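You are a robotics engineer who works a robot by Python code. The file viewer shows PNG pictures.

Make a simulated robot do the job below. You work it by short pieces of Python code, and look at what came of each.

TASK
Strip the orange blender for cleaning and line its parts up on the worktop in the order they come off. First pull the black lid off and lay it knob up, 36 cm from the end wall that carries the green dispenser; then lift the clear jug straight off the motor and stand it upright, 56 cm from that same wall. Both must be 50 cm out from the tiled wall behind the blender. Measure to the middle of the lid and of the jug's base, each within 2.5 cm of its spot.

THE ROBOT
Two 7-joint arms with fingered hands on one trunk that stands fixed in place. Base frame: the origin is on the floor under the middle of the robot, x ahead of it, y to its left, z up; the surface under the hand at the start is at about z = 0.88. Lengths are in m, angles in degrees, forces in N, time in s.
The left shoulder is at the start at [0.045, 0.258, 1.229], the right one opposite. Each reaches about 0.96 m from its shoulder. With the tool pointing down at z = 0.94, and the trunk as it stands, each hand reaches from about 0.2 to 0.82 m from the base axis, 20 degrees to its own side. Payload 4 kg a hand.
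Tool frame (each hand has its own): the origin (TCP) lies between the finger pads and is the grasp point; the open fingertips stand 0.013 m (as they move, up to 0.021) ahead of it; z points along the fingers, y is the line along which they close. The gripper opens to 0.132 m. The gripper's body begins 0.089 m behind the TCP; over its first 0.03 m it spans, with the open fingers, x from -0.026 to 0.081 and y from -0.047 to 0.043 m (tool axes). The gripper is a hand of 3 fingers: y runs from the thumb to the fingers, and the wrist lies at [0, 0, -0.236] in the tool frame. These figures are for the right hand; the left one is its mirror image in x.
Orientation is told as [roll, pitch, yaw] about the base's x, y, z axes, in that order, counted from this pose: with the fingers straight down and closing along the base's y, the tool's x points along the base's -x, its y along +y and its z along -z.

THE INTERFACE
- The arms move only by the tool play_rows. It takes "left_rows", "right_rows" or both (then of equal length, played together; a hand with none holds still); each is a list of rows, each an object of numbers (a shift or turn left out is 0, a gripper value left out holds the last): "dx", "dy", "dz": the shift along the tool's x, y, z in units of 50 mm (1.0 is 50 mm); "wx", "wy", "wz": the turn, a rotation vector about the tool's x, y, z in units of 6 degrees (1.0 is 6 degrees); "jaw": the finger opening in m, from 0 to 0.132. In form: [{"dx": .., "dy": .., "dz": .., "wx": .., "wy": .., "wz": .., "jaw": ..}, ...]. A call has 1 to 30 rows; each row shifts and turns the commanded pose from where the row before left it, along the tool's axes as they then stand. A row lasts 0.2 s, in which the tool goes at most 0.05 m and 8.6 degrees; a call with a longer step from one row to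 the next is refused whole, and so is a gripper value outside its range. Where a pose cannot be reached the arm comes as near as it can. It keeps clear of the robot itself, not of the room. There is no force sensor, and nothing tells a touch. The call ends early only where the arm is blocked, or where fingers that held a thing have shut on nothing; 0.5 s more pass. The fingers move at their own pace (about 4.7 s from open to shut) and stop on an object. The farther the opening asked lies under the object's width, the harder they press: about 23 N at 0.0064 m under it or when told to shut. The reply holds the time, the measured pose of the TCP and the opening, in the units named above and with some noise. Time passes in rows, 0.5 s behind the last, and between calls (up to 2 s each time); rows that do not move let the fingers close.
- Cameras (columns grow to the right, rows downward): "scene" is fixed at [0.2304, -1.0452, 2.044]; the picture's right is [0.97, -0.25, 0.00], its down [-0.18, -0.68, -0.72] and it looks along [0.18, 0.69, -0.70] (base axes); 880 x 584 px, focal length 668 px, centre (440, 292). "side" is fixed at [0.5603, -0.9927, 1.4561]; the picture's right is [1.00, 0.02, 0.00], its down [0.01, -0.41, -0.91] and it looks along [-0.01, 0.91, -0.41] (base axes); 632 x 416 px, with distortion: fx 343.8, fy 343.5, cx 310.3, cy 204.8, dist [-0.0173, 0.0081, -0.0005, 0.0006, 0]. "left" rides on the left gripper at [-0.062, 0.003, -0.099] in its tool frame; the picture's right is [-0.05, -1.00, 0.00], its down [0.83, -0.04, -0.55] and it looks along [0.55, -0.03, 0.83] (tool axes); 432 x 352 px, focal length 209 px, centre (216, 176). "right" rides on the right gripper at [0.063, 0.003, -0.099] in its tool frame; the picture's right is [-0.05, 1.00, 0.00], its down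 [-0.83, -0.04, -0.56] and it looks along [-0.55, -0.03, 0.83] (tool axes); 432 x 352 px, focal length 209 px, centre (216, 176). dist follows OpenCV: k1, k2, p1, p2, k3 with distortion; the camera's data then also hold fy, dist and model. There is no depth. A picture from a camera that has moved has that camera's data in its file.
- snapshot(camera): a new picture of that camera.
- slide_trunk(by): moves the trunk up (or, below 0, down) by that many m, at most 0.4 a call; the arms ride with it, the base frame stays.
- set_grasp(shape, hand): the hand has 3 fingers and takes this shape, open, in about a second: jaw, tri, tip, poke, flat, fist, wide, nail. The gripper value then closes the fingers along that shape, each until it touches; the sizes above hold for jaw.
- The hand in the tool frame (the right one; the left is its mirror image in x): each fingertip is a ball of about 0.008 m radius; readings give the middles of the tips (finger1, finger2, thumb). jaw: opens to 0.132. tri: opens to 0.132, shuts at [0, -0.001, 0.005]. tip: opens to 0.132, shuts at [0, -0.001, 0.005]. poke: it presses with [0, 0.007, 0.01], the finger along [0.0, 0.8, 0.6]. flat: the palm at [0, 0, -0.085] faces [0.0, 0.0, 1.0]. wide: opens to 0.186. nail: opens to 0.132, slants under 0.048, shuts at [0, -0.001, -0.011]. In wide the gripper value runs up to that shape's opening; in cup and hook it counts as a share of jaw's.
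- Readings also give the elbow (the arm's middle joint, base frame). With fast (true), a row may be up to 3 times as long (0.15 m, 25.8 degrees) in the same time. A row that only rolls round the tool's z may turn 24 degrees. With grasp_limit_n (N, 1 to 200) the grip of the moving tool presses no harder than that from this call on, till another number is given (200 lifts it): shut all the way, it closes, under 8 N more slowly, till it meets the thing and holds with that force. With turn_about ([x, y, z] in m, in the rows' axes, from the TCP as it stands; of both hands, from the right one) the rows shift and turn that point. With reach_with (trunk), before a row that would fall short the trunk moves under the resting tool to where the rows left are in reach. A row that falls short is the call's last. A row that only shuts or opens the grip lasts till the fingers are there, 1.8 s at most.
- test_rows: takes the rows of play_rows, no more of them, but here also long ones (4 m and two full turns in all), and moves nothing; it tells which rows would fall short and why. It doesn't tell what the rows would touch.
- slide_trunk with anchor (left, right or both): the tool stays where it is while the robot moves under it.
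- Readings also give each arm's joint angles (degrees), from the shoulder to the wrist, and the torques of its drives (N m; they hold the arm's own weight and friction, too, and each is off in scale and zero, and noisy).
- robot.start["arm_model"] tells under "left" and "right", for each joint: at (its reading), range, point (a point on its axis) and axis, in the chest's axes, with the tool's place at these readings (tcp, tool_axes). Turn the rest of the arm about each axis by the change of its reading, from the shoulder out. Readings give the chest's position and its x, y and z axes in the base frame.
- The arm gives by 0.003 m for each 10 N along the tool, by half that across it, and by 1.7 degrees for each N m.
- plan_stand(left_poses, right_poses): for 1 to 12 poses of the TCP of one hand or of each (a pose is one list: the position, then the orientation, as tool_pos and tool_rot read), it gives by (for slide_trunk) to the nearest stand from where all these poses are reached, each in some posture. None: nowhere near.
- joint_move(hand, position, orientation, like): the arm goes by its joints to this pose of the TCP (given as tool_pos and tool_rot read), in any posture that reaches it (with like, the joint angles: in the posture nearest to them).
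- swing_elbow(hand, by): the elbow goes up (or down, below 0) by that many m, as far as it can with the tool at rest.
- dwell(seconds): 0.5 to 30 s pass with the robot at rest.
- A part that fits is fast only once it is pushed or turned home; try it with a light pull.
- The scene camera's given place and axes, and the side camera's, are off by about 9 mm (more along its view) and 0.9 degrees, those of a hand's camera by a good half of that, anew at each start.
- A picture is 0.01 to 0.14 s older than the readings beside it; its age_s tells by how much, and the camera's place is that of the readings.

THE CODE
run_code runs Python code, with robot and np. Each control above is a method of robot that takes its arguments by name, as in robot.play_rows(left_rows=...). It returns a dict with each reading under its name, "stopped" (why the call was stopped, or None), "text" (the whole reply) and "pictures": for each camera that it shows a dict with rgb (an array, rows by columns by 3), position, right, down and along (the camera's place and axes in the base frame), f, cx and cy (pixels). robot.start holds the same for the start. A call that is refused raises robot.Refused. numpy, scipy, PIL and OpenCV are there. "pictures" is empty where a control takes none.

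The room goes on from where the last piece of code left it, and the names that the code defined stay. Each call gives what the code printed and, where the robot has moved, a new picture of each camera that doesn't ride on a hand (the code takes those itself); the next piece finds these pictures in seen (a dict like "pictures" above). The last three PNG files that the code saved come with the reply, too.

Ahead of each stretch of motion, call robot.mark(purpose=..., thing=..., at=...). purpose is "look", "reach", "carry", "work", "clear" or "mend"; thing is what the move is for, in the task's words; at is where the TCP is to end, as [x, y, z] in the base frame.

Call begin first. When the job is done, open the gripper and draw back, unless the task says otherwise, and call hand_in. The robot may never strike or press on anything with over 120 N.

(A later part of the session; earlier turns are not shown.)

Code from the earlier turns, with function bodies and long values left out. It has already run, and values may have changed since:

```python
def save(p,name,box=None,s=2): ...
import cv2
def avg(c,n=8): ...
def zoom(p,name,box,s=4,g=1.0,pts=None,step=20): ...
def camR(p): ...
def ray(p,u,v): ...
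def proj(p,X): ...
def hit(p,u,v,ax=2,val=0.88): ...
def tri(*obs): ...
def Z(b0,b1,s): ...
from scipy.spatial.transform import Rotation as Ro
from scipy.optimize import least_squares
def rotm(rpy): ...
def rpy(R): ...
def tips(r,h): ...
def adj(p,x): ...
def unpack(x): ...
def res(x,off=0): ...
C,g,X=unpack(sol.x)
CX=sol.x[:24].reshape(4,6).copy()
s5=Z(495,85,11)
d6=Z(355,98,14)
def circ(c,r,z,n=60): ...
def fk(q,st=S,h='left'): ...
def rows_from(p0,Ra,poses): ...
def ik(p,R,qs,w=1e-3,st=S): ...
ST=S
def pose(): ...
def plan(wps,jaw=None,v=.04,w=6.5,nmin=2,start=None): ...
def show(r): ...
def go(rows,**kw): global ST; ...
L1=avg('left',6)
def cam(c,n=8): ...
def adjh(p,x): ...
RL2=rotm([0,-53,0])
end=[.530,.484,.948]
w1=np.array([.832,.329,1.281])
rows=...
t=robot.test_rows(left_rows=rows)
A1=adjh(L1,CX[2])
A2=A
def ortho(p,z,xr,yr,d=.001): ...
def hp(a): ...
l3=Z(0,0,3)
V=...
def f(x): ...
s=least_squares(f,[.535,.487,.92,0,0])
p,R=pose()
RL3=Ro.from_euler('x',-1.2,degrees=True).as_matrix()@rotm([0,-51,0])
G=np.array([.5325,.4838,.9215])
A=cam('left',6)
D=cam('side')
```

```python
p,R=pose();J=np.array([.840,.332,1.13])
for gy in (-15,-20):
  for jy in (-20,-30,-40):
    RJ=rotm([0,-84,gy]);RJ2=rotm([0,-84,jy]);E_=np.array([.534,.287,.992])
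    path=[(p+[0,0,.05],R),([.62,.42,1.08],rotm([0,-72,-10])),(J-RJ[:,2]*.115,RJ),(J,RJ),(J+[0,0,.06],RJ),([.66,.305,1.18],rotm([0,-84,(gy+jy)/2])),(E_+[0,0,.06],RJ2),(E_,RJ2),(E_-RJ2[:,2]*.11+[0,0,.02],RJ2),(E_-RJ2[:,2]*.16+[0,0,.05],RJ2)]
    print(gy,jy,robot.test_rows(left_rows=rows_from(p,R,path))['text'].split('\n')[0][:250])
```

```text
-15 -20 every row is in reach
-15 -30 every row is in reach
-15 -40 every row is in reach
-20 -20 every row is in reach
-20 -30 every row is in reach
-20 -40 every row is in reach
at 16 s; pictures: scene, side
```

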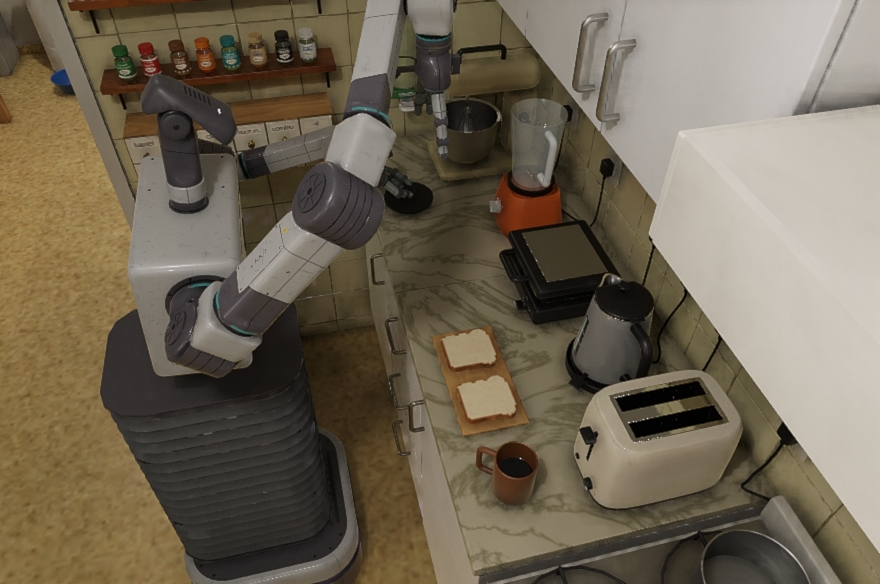

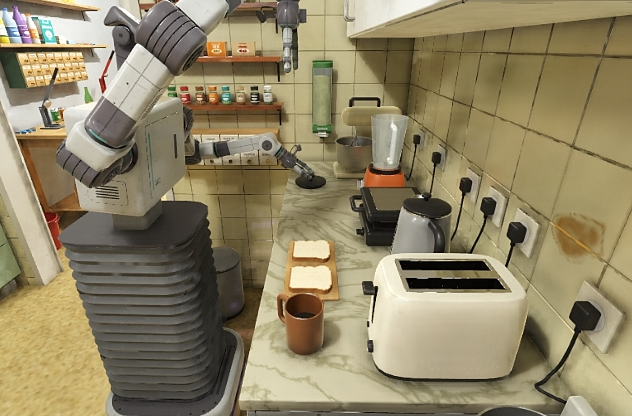

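```python
p,R=pose();G=p+[0,0,-.002]
robot.mark(purpose='clear',thing='black lid',at=G.tolist())
go(rows_from(p,R,[(G,R)])+[{'jaw':.056}])
A=cam('left',4);zoom(A,'a.png',(0,0,432,352),2,.6);Alid=A
if ST['left_opening']>.048:
    p,R=pose();RJ=rotm([0,-84,-18]);pre=J-RJ[:,2]*.11
    rows=plan([(p+[0,0,.045],R),([.62,.42,1.09],rotm([0,-72,-11])),(pre,RJ)],jaw=.132,v=.03)
    t=robot.test_rows(left_rows=rows);print(len(rows),t['text'])
    if 'every row' in t['text']:
        robot.mark(purpose='reach',thing='clear jug',at=J.tolist())
        go(rows)
        A=cam('left',6);D=cam('side')
        M=np.r_[circ(J,.0695,1.217),circ(J,.051,1.02),tips(ST,'left')]
        zoom(A,'b.png',(0,0,432,352),3,.8,pts=proj(A,M));zoom(D,'c.png',(280,90,420,200),9,.8,step=10)
```

```text
stopped None
time_s 17.1
left_tool_pos [0.5332, 0.4838, 0.9209]
left_tool_rot [-1.7, -51.0, 1.7]
left_opening 0.0546
left_fingertips [[-0.0124, 0.0365, 0.0059], [0.0115, 0.035, 0.0043], [-0.0009, -0.0369, 0.0041]]
left_joint angles [-20.0, 48.5, 28.9, 112.9, -124.8, 49.1, -89.6]
left_joint torques [7.61, 16.7, 10.33, 2.96, 1.18, -0.92, -0.01]
left_elbow [-0.0217, 0.5238, 1.0204]
chest position [0.0091, 0.0022, 1.2311]
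14 every row is in reach
left fingertips at the last pose, as now bent (base frame): [[0.753, 0.398, 1.152], [0.749, 0.398, 1.129], [0.727, 0.329, 1.14]]
stopped None
time_s 20.4
left_tool_pos [0.7358, 0.3657, 1.1419]
left_tool_rot [2.0, -84.0, -20.1]
left_opening 0.132
left_fingertips [[-0.012, 0.0746, 0.0055], [0.012, 0.0735, 0.0047], [0.0003, -0.075, 0.0055]]
left_joint angles [29.9, 46.9, -5.3, 91.9, -105.0, 29.7, -114.8]
left_joint torques [21.34, 14.38, 10.04, 3.42, 1.33, -1.06, 0.08]
left_elbow [0.168, 0.5039, 1.0268]
chest position [0.0104, 0.0015, 1.232]
at 20 s; pictures: scene, side, a.png, b.png, c.png
```

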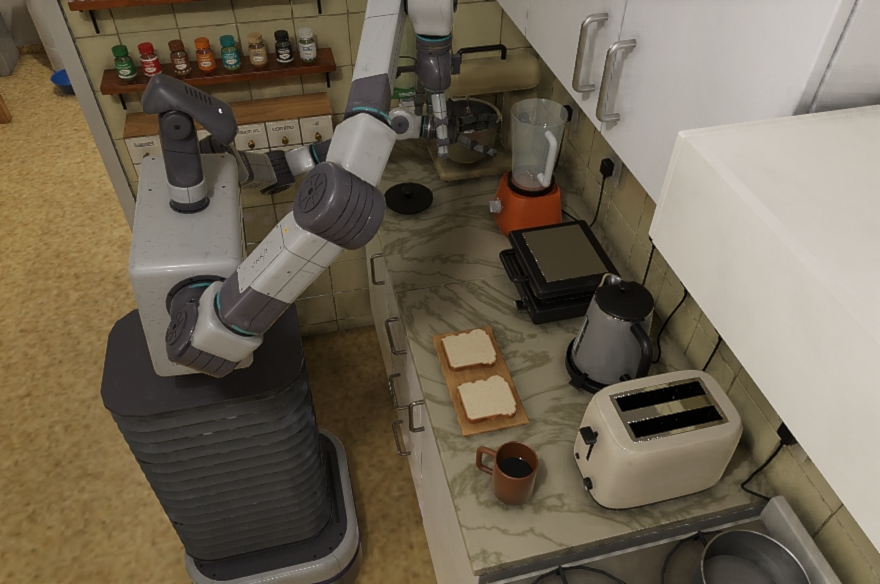

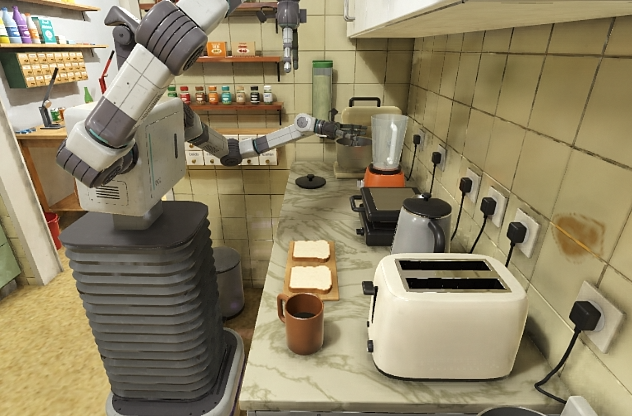

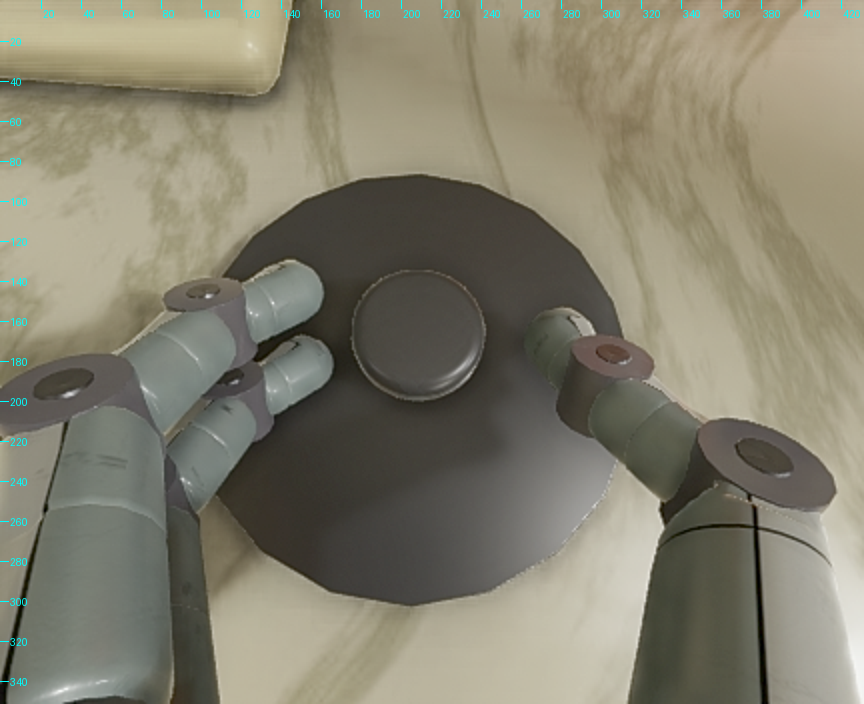

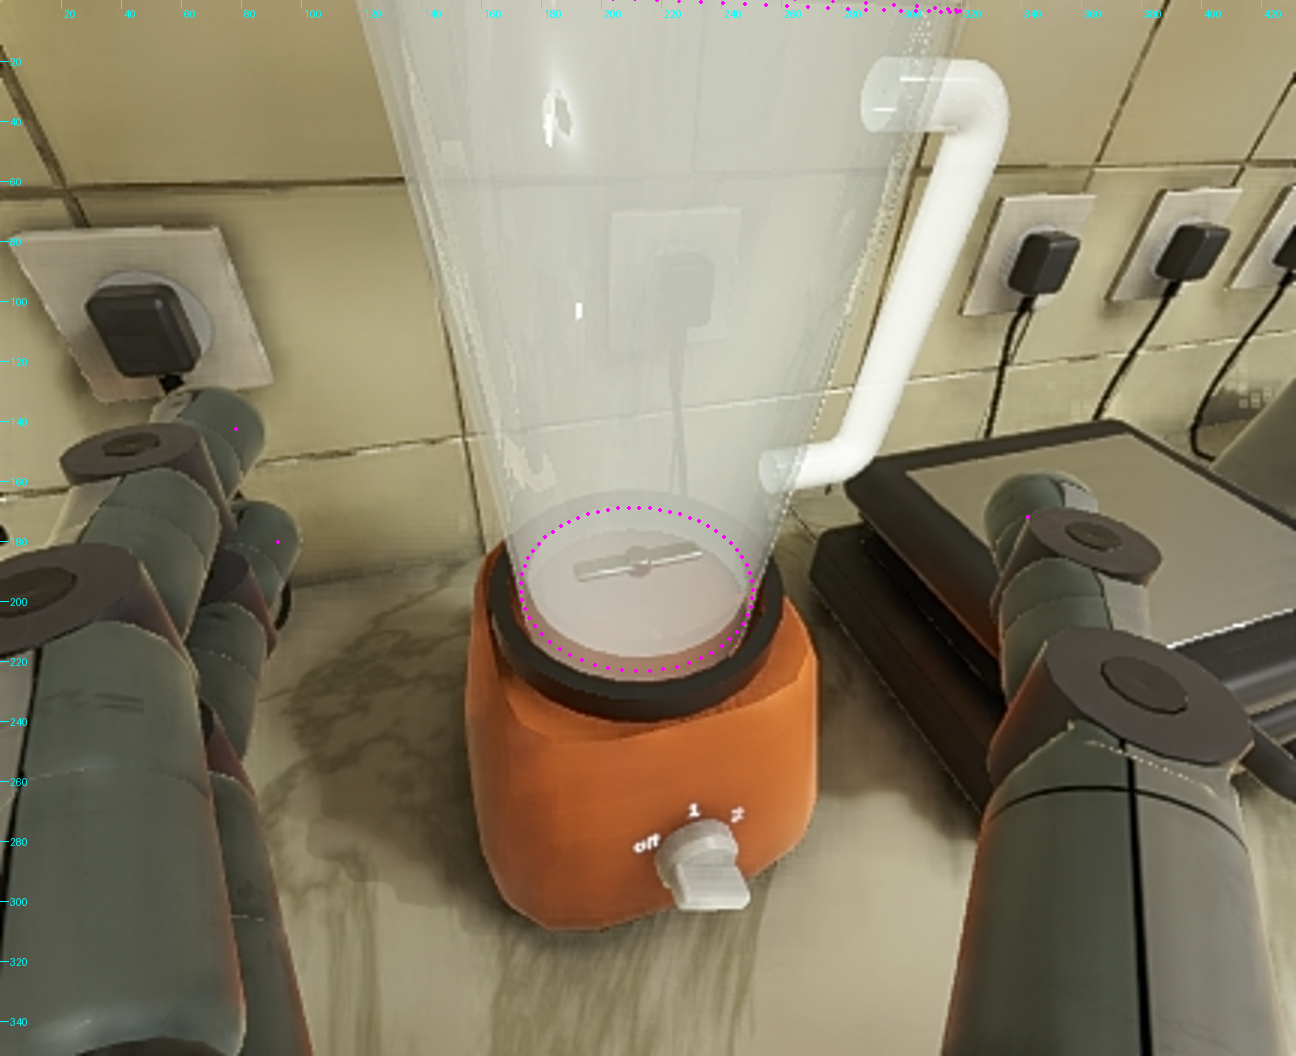

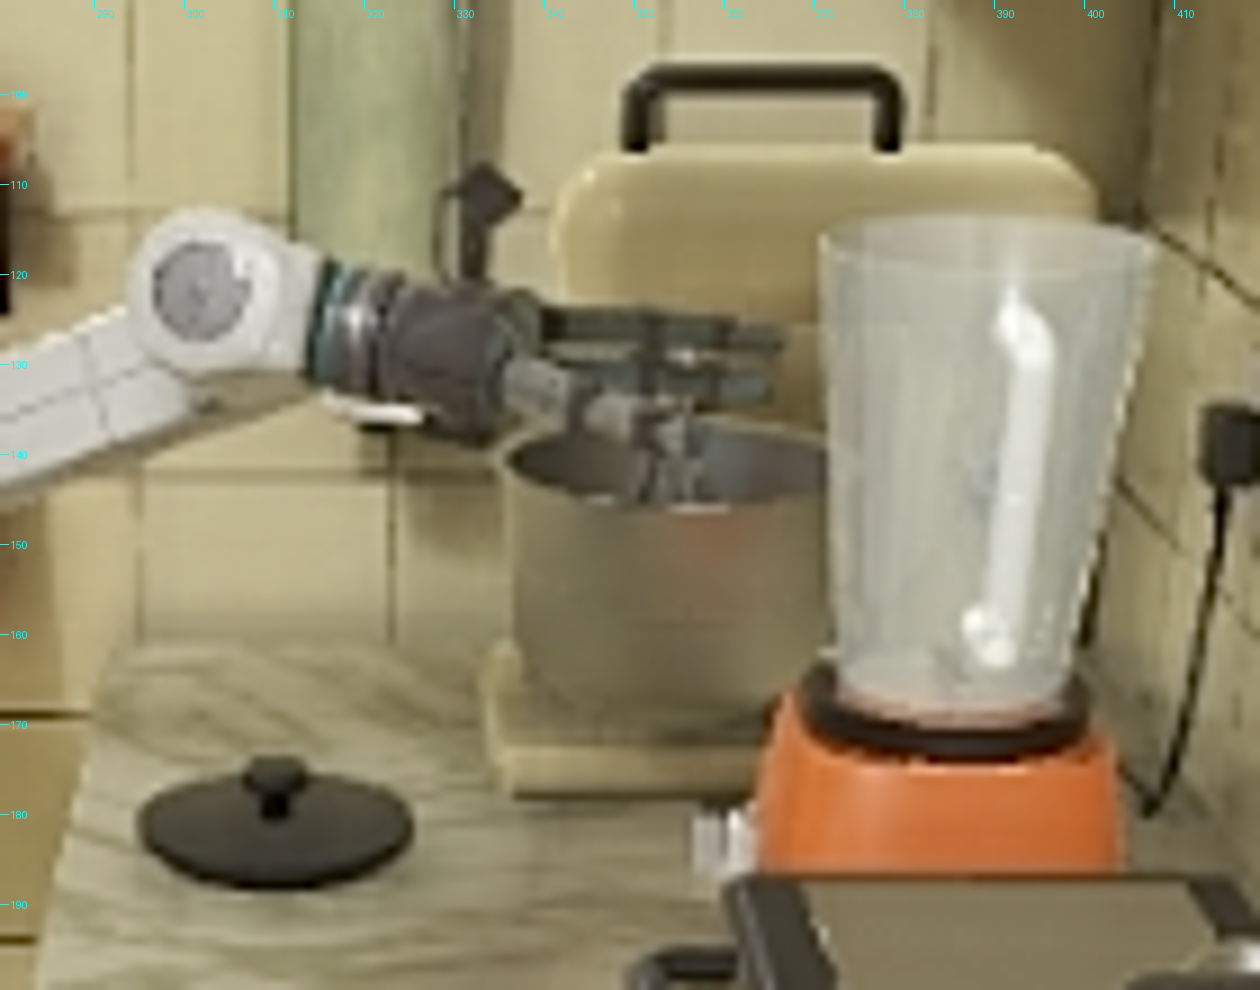

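```python
def tang(p,uv,c):
    o,d=ray(p,*uv);t=((c[:2]-o[:2])@d[:2])/(d[:2]@d[:2]);q=o+d*t;return np.linalg.norm(q[:2]-c[:2]).round(4),q[2].round(4)
for q in [(358,5),(403,175),(440,310),(485,465),(510,560),(960,25),(905,185),(862,305),(828,400),(775,550),(490,600),(784,605)]: print(q,tang(A,l3(*q),J))
def cyl(p,uv,c,r):
    o,d=ray(p,*uv);a=d[:2]@d[:2];b=2*(o[:2]-c[:2])@d[:2];cc=(o[:2]-c[:2])@(o[:2]-c[:2])-r*r
    return o+d*(-b-np.sqrt(b*b-4*a*cc))/(2*a)
for q in [(638,700),(638,720)]: print(cyl(A,l3(*q),J,.064))
print(cyl(C['side'],d6(450,1072),J,.064),cyl(C['scene'],s5(430,1225),J,.064))
M=np.r_[circ(J,.064,1.024),circ(J,.064,1.012),circ(J,.05,1.013)]
zoom(A,'b.png',(140,130,300,270),8,.8,pts=proj(A,M))
```

```text
(358, 5) (np.float64(0.0698), np.float64(1.2128))
(403, 175) (np.float64(0.067), np.float64(1.1799))
(440, 310) (np.float64(0.0638), np.float64(1.1448))
(485, 465) (np.float64(0.0578), np.float64(1.0885))
(510, 560) (np.float64(0.0537), np.float64(1.0412))
(960, 25) (np.float64(0.0701), np.float64(1.2147))
(905, 185) (np.float64(0.0676), np.float64(1.183))
(862, 305) (np.float64(0.0647), np.float64(1.1518))
(828, 400) (np.float64(0.0618), np.float64(1.1205))
(775, 550) (np.float64(0.0558), np.float64(1.0529))
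(490, 600) (np.float64(0.064), np.float64(1.0238))
(784, 605) (np.float64(0.0642), np.float64(1.0273))
[0.7788 0.3507 1.0199]
[0.7787 0.3504 1.0071]
[0.8371 0.2681 1.0092] [0.8273 0.2693 1.0103]
at 20 s; pictures: b.png
```

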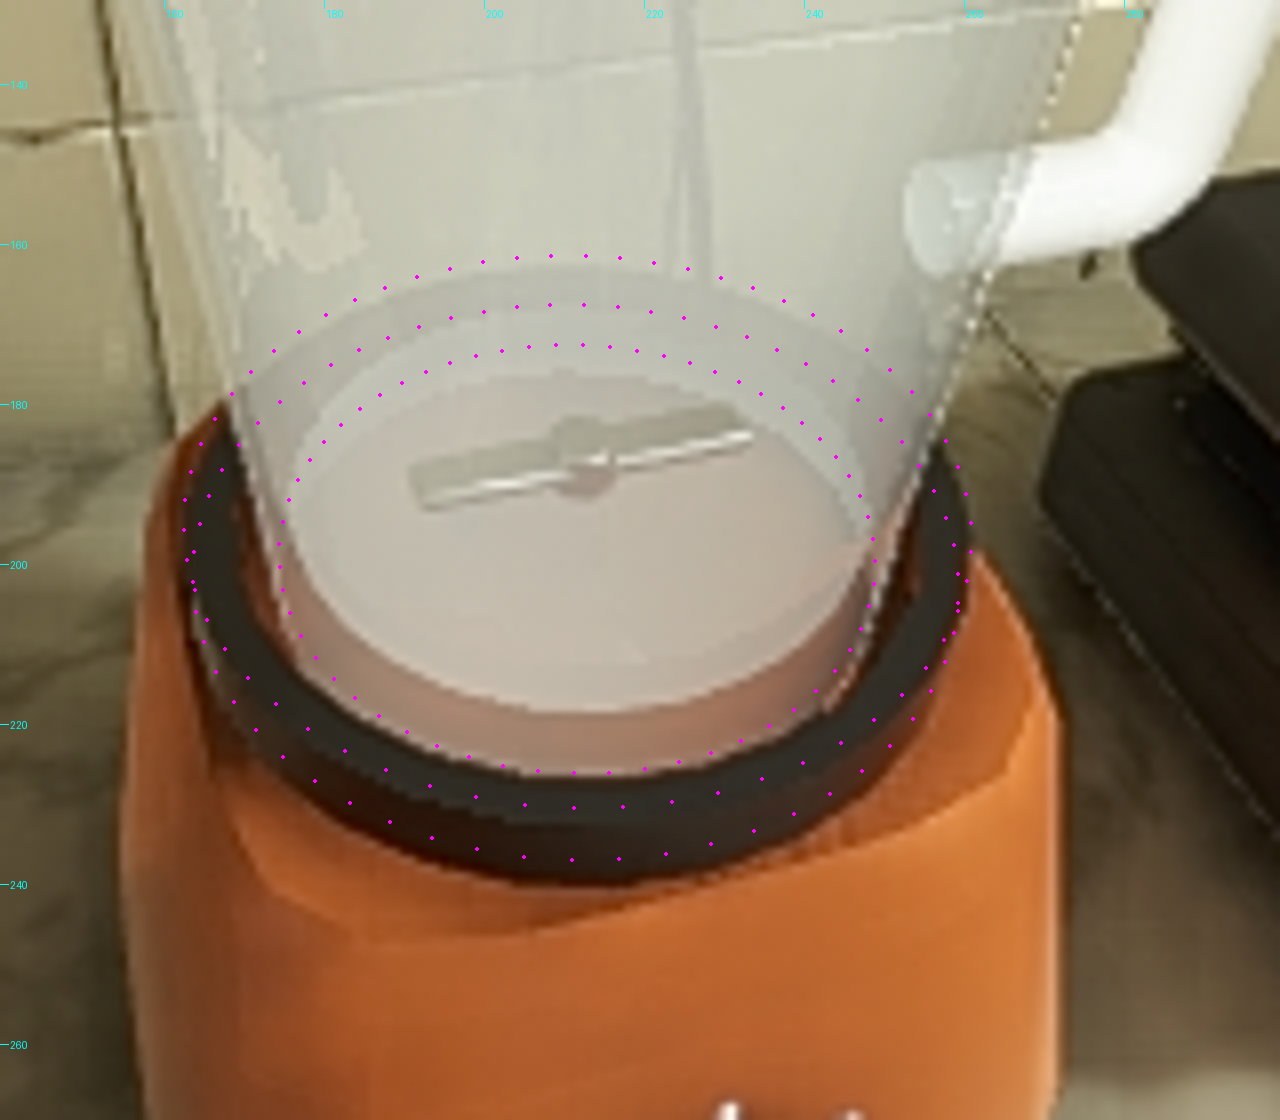

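```python
J=np.array([.8395,.332,1.125])
robot.mark(purpose='reach',thing='clear jug',at=J.tolist())
ST=robot.set_grasp(shape='wide',hand='left');show(ST)
go(plan([(J,RJ)],jaw=.152,v=.028))
A=cam('left',6);D=cam('side')
M=np.r_[circ(J,.062,1.125),tips(ST,'left')]
zoom(A,'b.png',(0,0,432,352),3,.8,pts=proj(A,M));zoom(D,'c.png',(310,90,430,200),9,.8,step=10)
```

```text
stopped None
time_s 21.3
left_tool_pos [0.7357, 0.3657, 1.1418]
left_tool_rot [2.4, -84.1, -20.5]
left_opening 0.1855
left_fingertips [[-0.0114, 0.1016, -0.012], [0.0111, 0.1011, -0.0114], [0.0003, -0.1018, -0.0159]]
left_joint angles [29.9, 46.8, -5.3, 91.9, -105.0, 29.6, -114.8]
left_joint torques [21.35, 14.9, 9.73, 3.37, 1.16, -0.98, 0.0]
left_elbow [0.168, 0.5039, 1.0268]
chest position [0.0103, 0.0015, 1.232]
stopped None
time_s 22.9
left_tool_pos [0.8396, 0.3303, 1.1247]
left_tool_rot [-3.4, -84.2, -14.5]
left_opening 0.1516
left_fingertips [[-0.0123, 0.0817, -0.0004], [0.0121, 0.0835, 0.0005], [-0.0005, -0.0838, -0.0008]]
left_joint angles [47.4, 33.3, -14.7, 69.9, -104.9, 28.0, -127.0]
left_joint torques [28.61, 9.46, 7.45, 4.52, 1.15, -0.99, 0.01]
left_elbow [0.2581, 0.4397, 1.0331]
chest position [0.0109, 0.0011, 1.2324]
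at 23 s; pictures: scene, side, b.png, c.png
```

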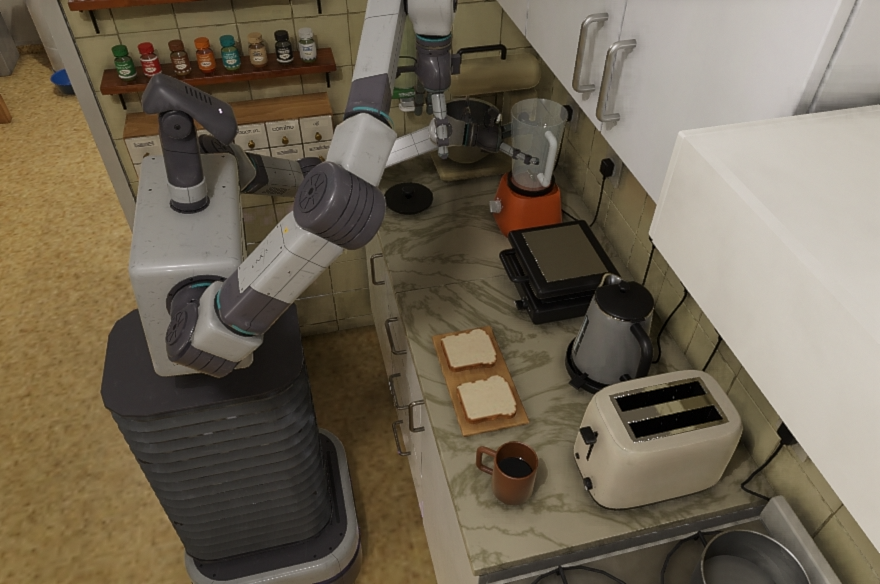

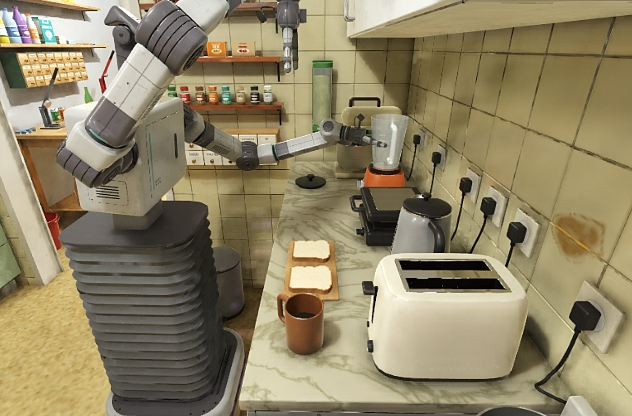

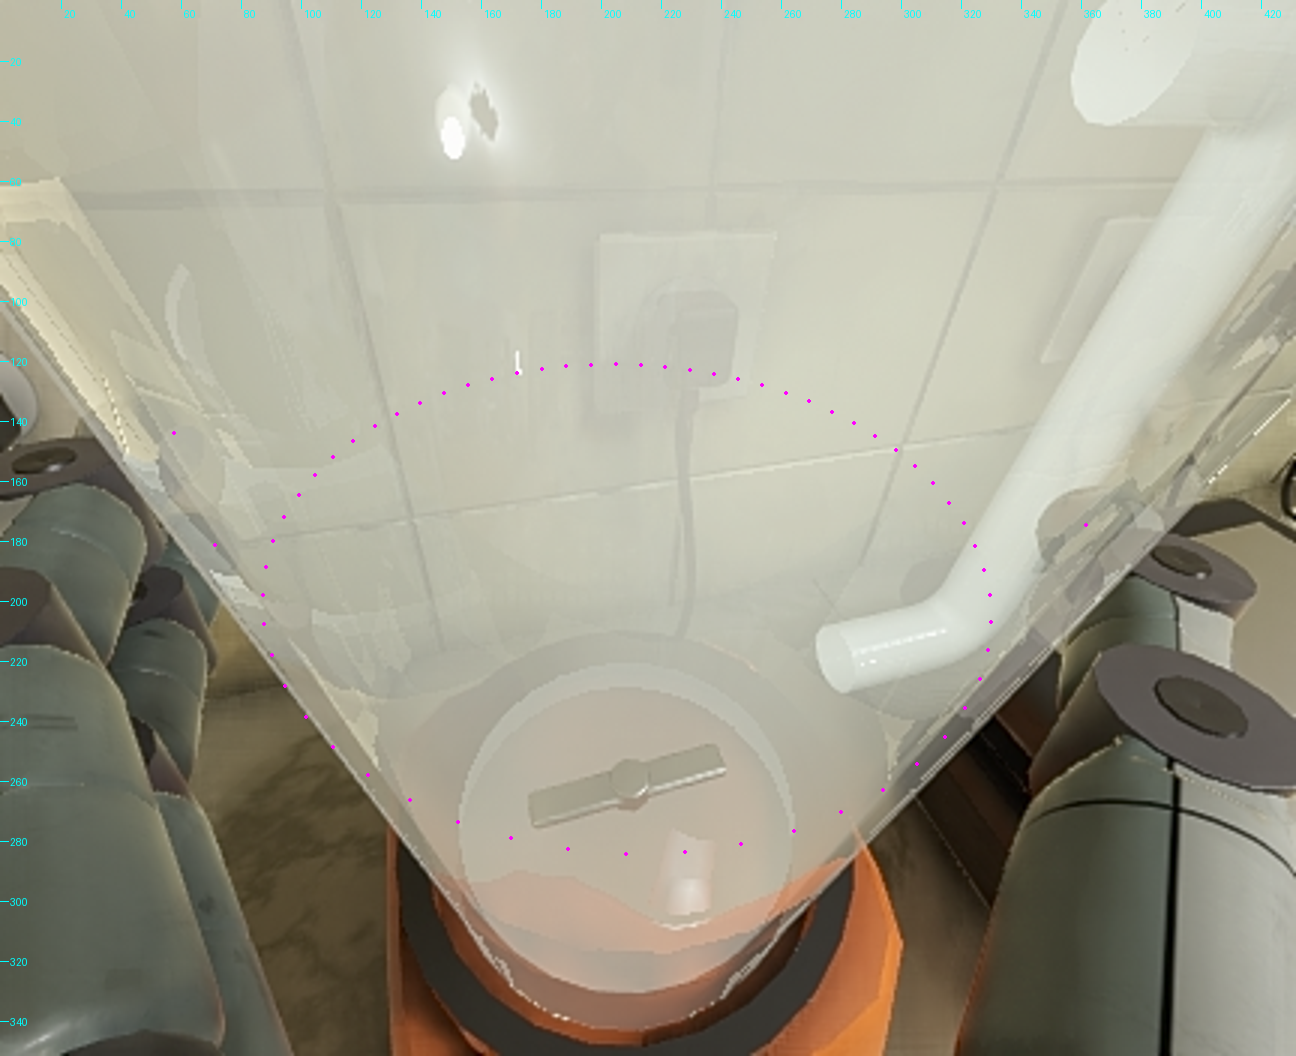

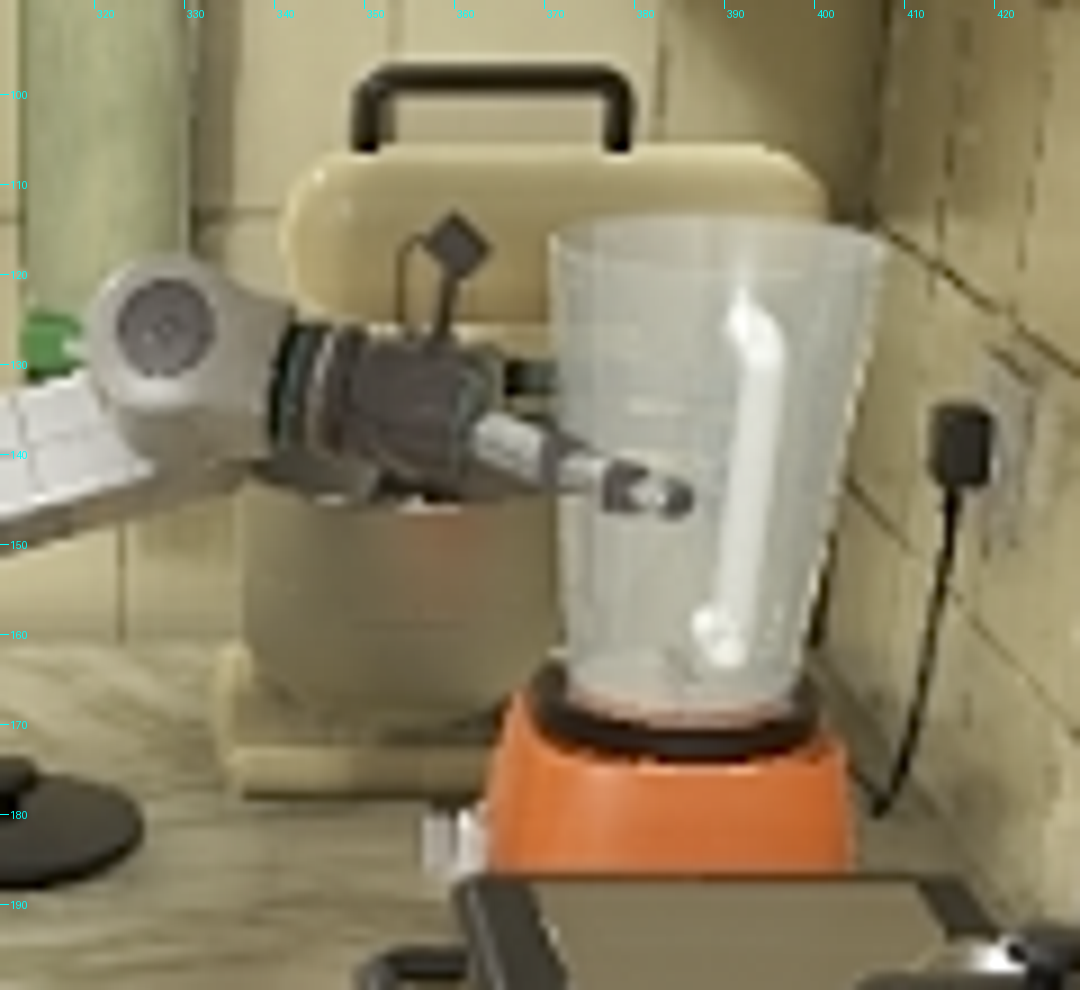

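```python
Apre=A
go([{'jaw':.10},{},{}])
A=cam('left',6);D=cam('side');STj=ST;Aj=A
M=np.r_[circ(J,.062,1.125),tips(ST,'left')]
zoom(A,'b.png',(0,0,432,352),3,.8,pts=proj(A,M));zoom(D,'c.png',(310,90,430,200),9,.8,step=10)
```

```text
stopped None
time_s 24.6
left_tool_pos [0.8397, 0.3303, 1.1243]
left_tool_rot [-2.8, -84.0, -15.0]
left_opening 0.1136
left_fingertips [[-0.0123, 0.0639, 0.0056], [0.0125, 0.0618, 0.0049], [0.0003, -0.0651, 0.0051]]
left_joint angles [47.4, 33.3, -14.7, 69.9, -105.0, 27.9, -127.0]
left_joint torques [28.4, 10.05, 8.68, 4.0, 1.27, -1.27, -0.04]
left_elbow [0.2571, 0.4369, 1.0317]
chest position [0.0104, 0.0013, 1.2318]
at 25 s; pictures: scene, side, b.png, c.png
```

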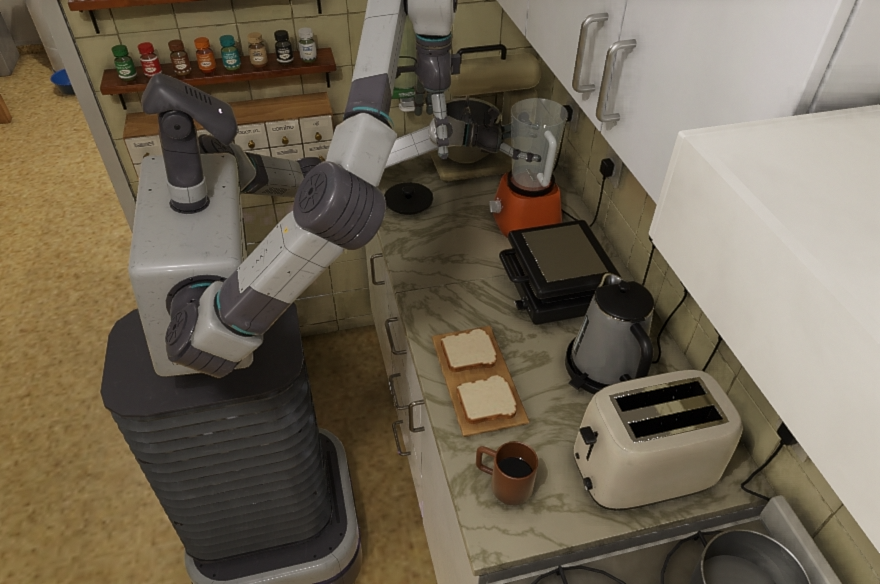

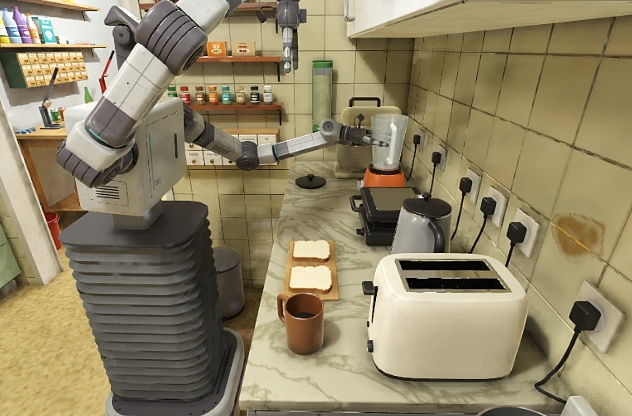

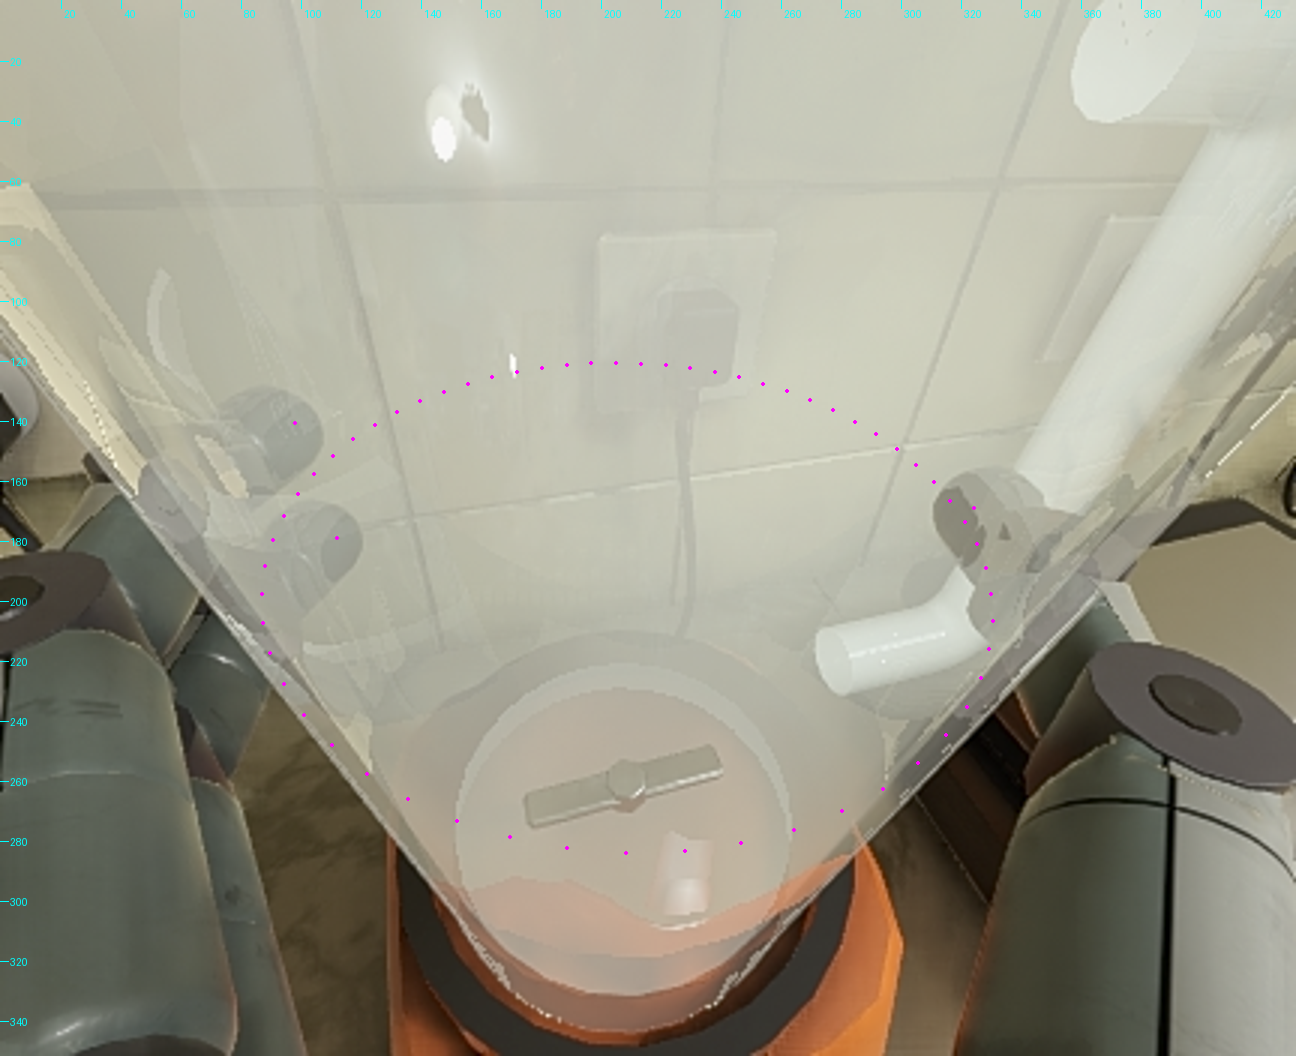

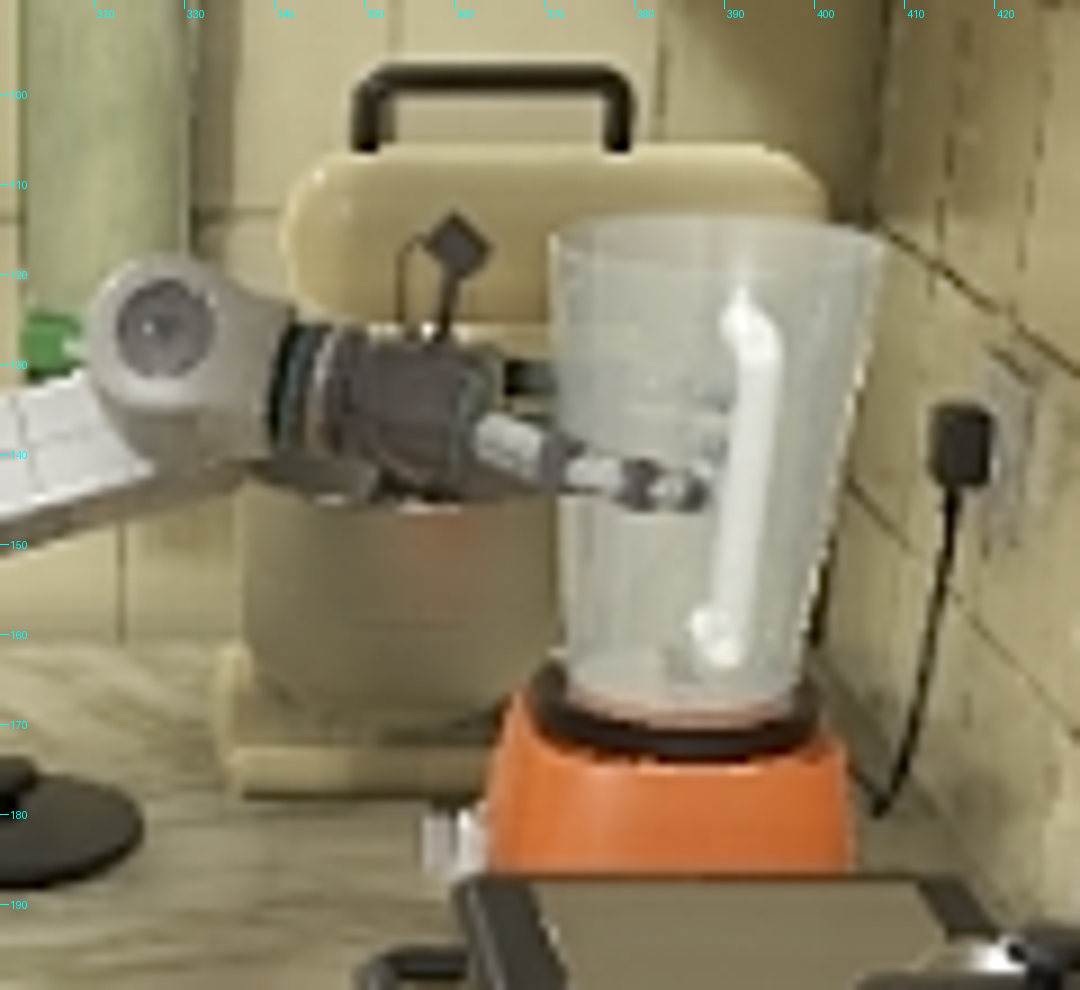

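```python
p,R=pose();G=p+[0,0,.048]
robot.mark(purpose='carry',thing='clear jug',at=G.tolist())
go(rows_from(p,R,[(p+[0,0,z],R) for z in (.003,.009,.018,.030,.041,.048)]))
A=cam('left',6);D=cam('side')
zoom(A,'b.png',(0,0,432,352),3,.8);zoom(D,'c.png',(310,80,430,200),9,.8,step=10)
```

```text
stopped None
time_s 26.9
left_tool_pos [0.8392, 0.3312, 1.172]
left_tool_rot [-1.8, -83.9, -16.0]
left_opening 0.1127
left_fingertips [[-0.0123, 0.0639, 0.0056], [0.0125, 0.0618, 0.0049], [0.0003, -0.0651, 0.0051]]
left_joint angles [51.9, 35.4, -15.8, 71.6, -109.4, 31.7, -119.3]
left_joint torques [34.03, 10.09, 10.98, 5.21, 2.04, -2.46, 0.02]
left_elbow [0.2696, 0.4456, 1.054]
chest position [0.0104, 0.0026, 1.2319]
at 27 s; pictures: scene, side, b.png, c.png
```

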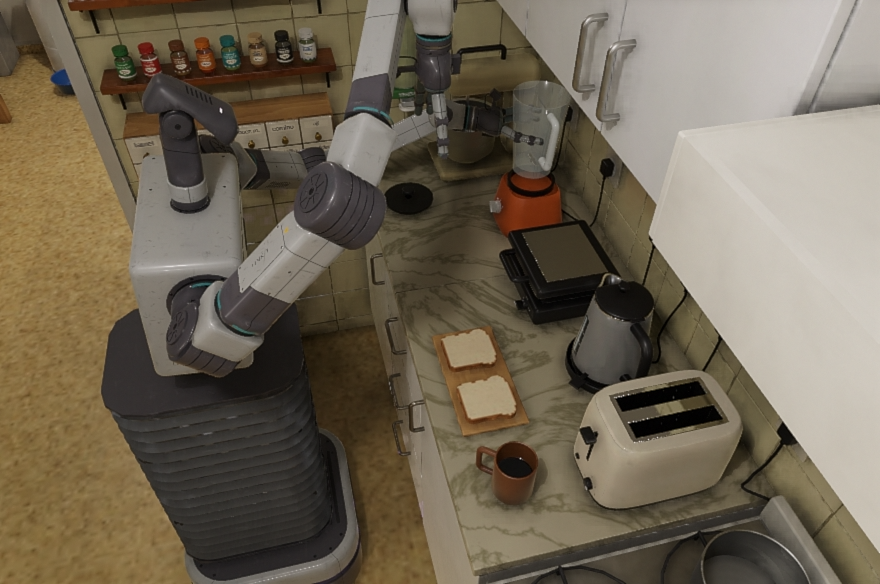

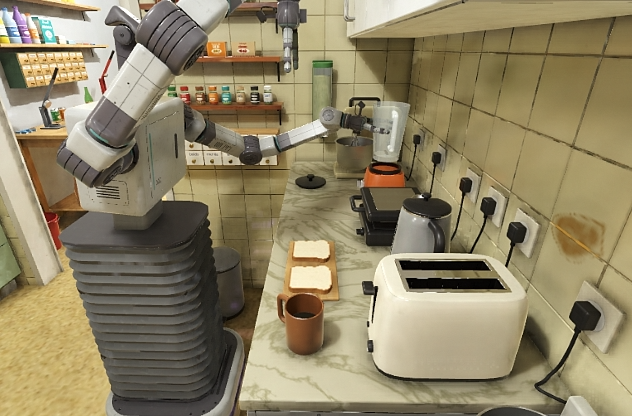

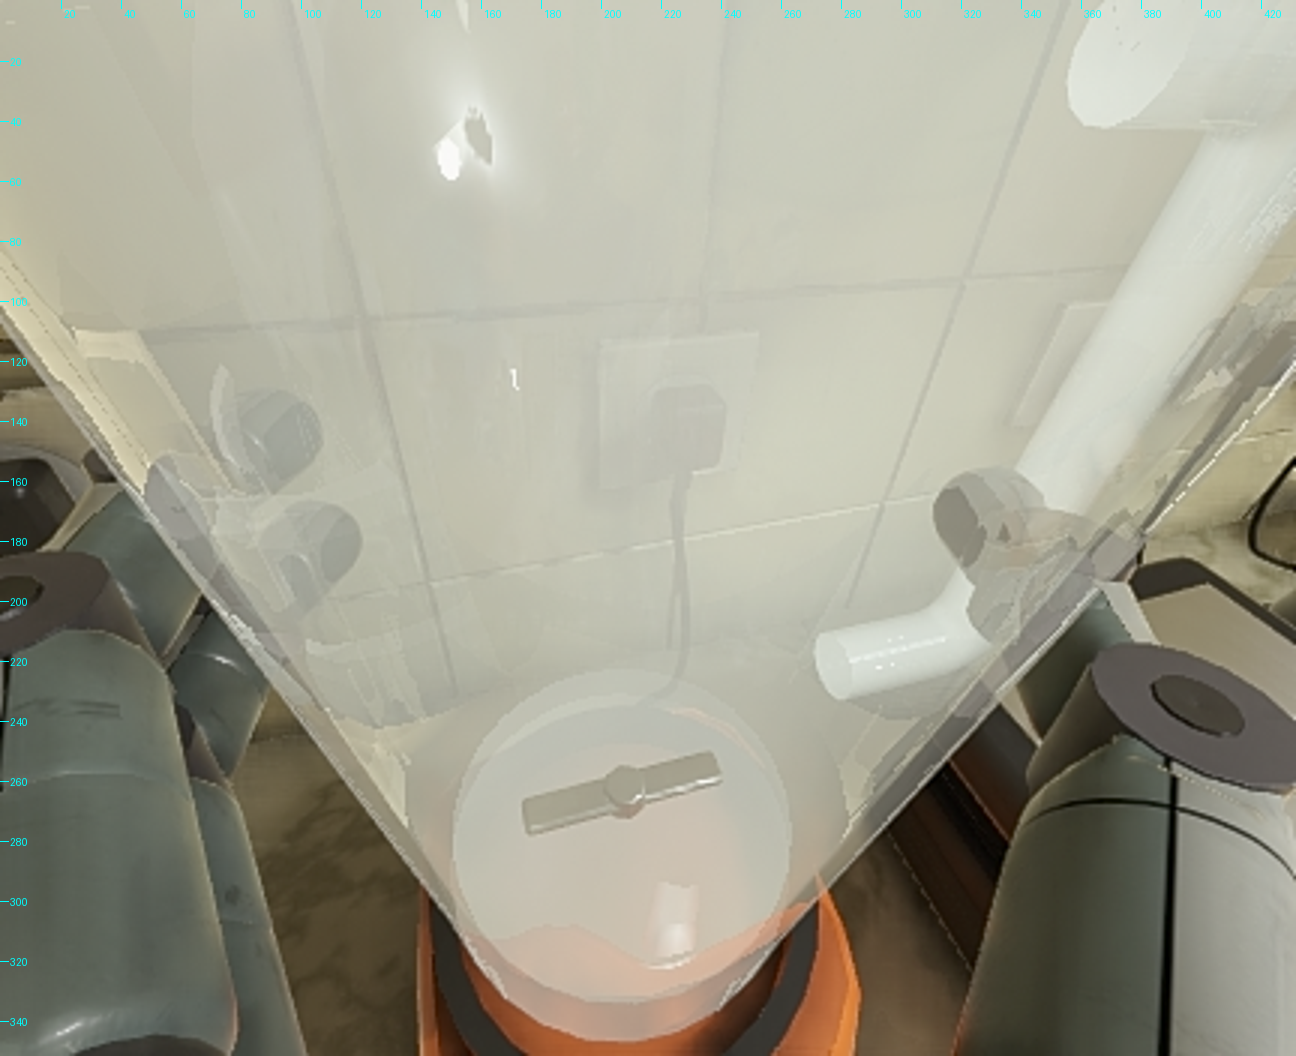

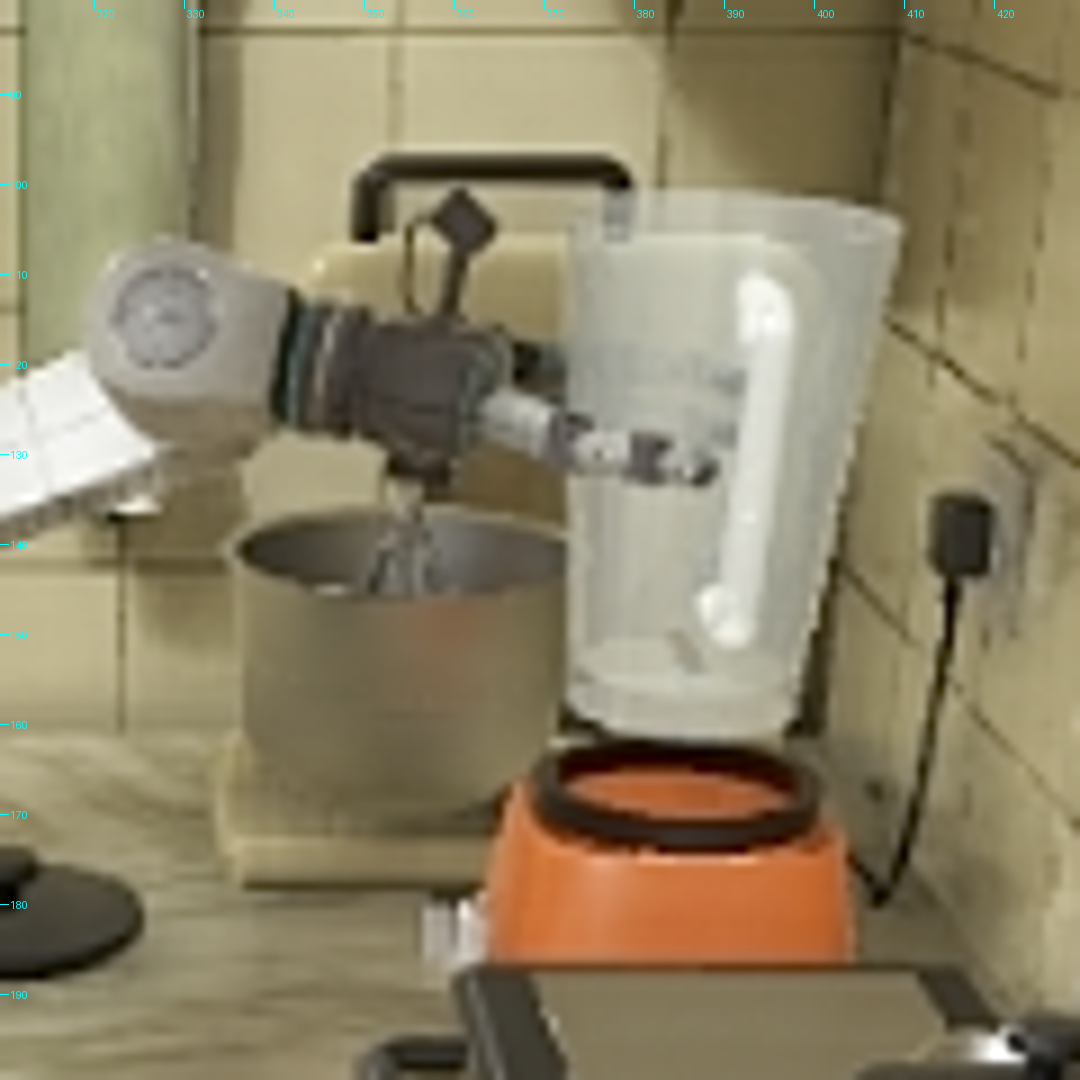

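```python
p,R=pose();RJ2=rotm([0,-85,-28]);end=np.array([.535,.286,1.016])
rows=plan([([.69,.307,1.172],rotm([0,-85,-23])),([.565,.29,1.10],RJ2),(end,RJ2)],v=.028)
t=robot.test_rows(left_rows=rows+rows_from(end,RJ2,[(end-[0,0,.02],RJ2),(end-RJ2[:,2]*.14+[0,0,.02],RJ2)]));print(len(rows),t['text'])
if 'every row' in t['text']:
    robot.mark(purpose='carry',thing='clear jug',at=[.535,.286,.997])
    go(rows)
    A=cam('left',6);D=cam('side');p,R=pose();c=[.534,.287]
    M=np.r_[circ(c,.0705,p[2]+.093),circ(c,.051,p[2]-.1163)]
    zoom(A,'b.png',(0,0,432,352),3,.8,pts=proj(A,M[60:]));zoom(D,'c.png',(250,120,350,220),11,.8,step=10,pts=proj(D,M))
```

```text
16 every row is in reach
left fingertips at the last pose, as now bent (base frame): [[0.447, 0.407, 1.059], [0.444, 0.406, 1.035], [0.385, 0.294, 1.047]]
stopped None
time_s 30.5
left_tool_pos [0.5337, 0.2863, 1.0152]
left_tool_rot [1.8, -85.1, -29.6]
left_opening 0.1122
left_fingertips [[-0.0123, 0.0639, 0.0056], [0.0125, 0.0618, 0.0049], [0.0003, -0.0663, 0.0053]]
left_joint angles [-18.1, 34.6, 11.9, 119.5, -82.4, 23.2, -151.1]
left_joint torques [8.93, 11.82, 8.73, 6.44, 1.68, -1.4, 0.1]
left_elbow [-0.0378, 0.4539, 0.9674]
chest position [0.0098, 0.0025, 1.2316]
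at 31 s; pictures: scene, side, b.png, c.png
```

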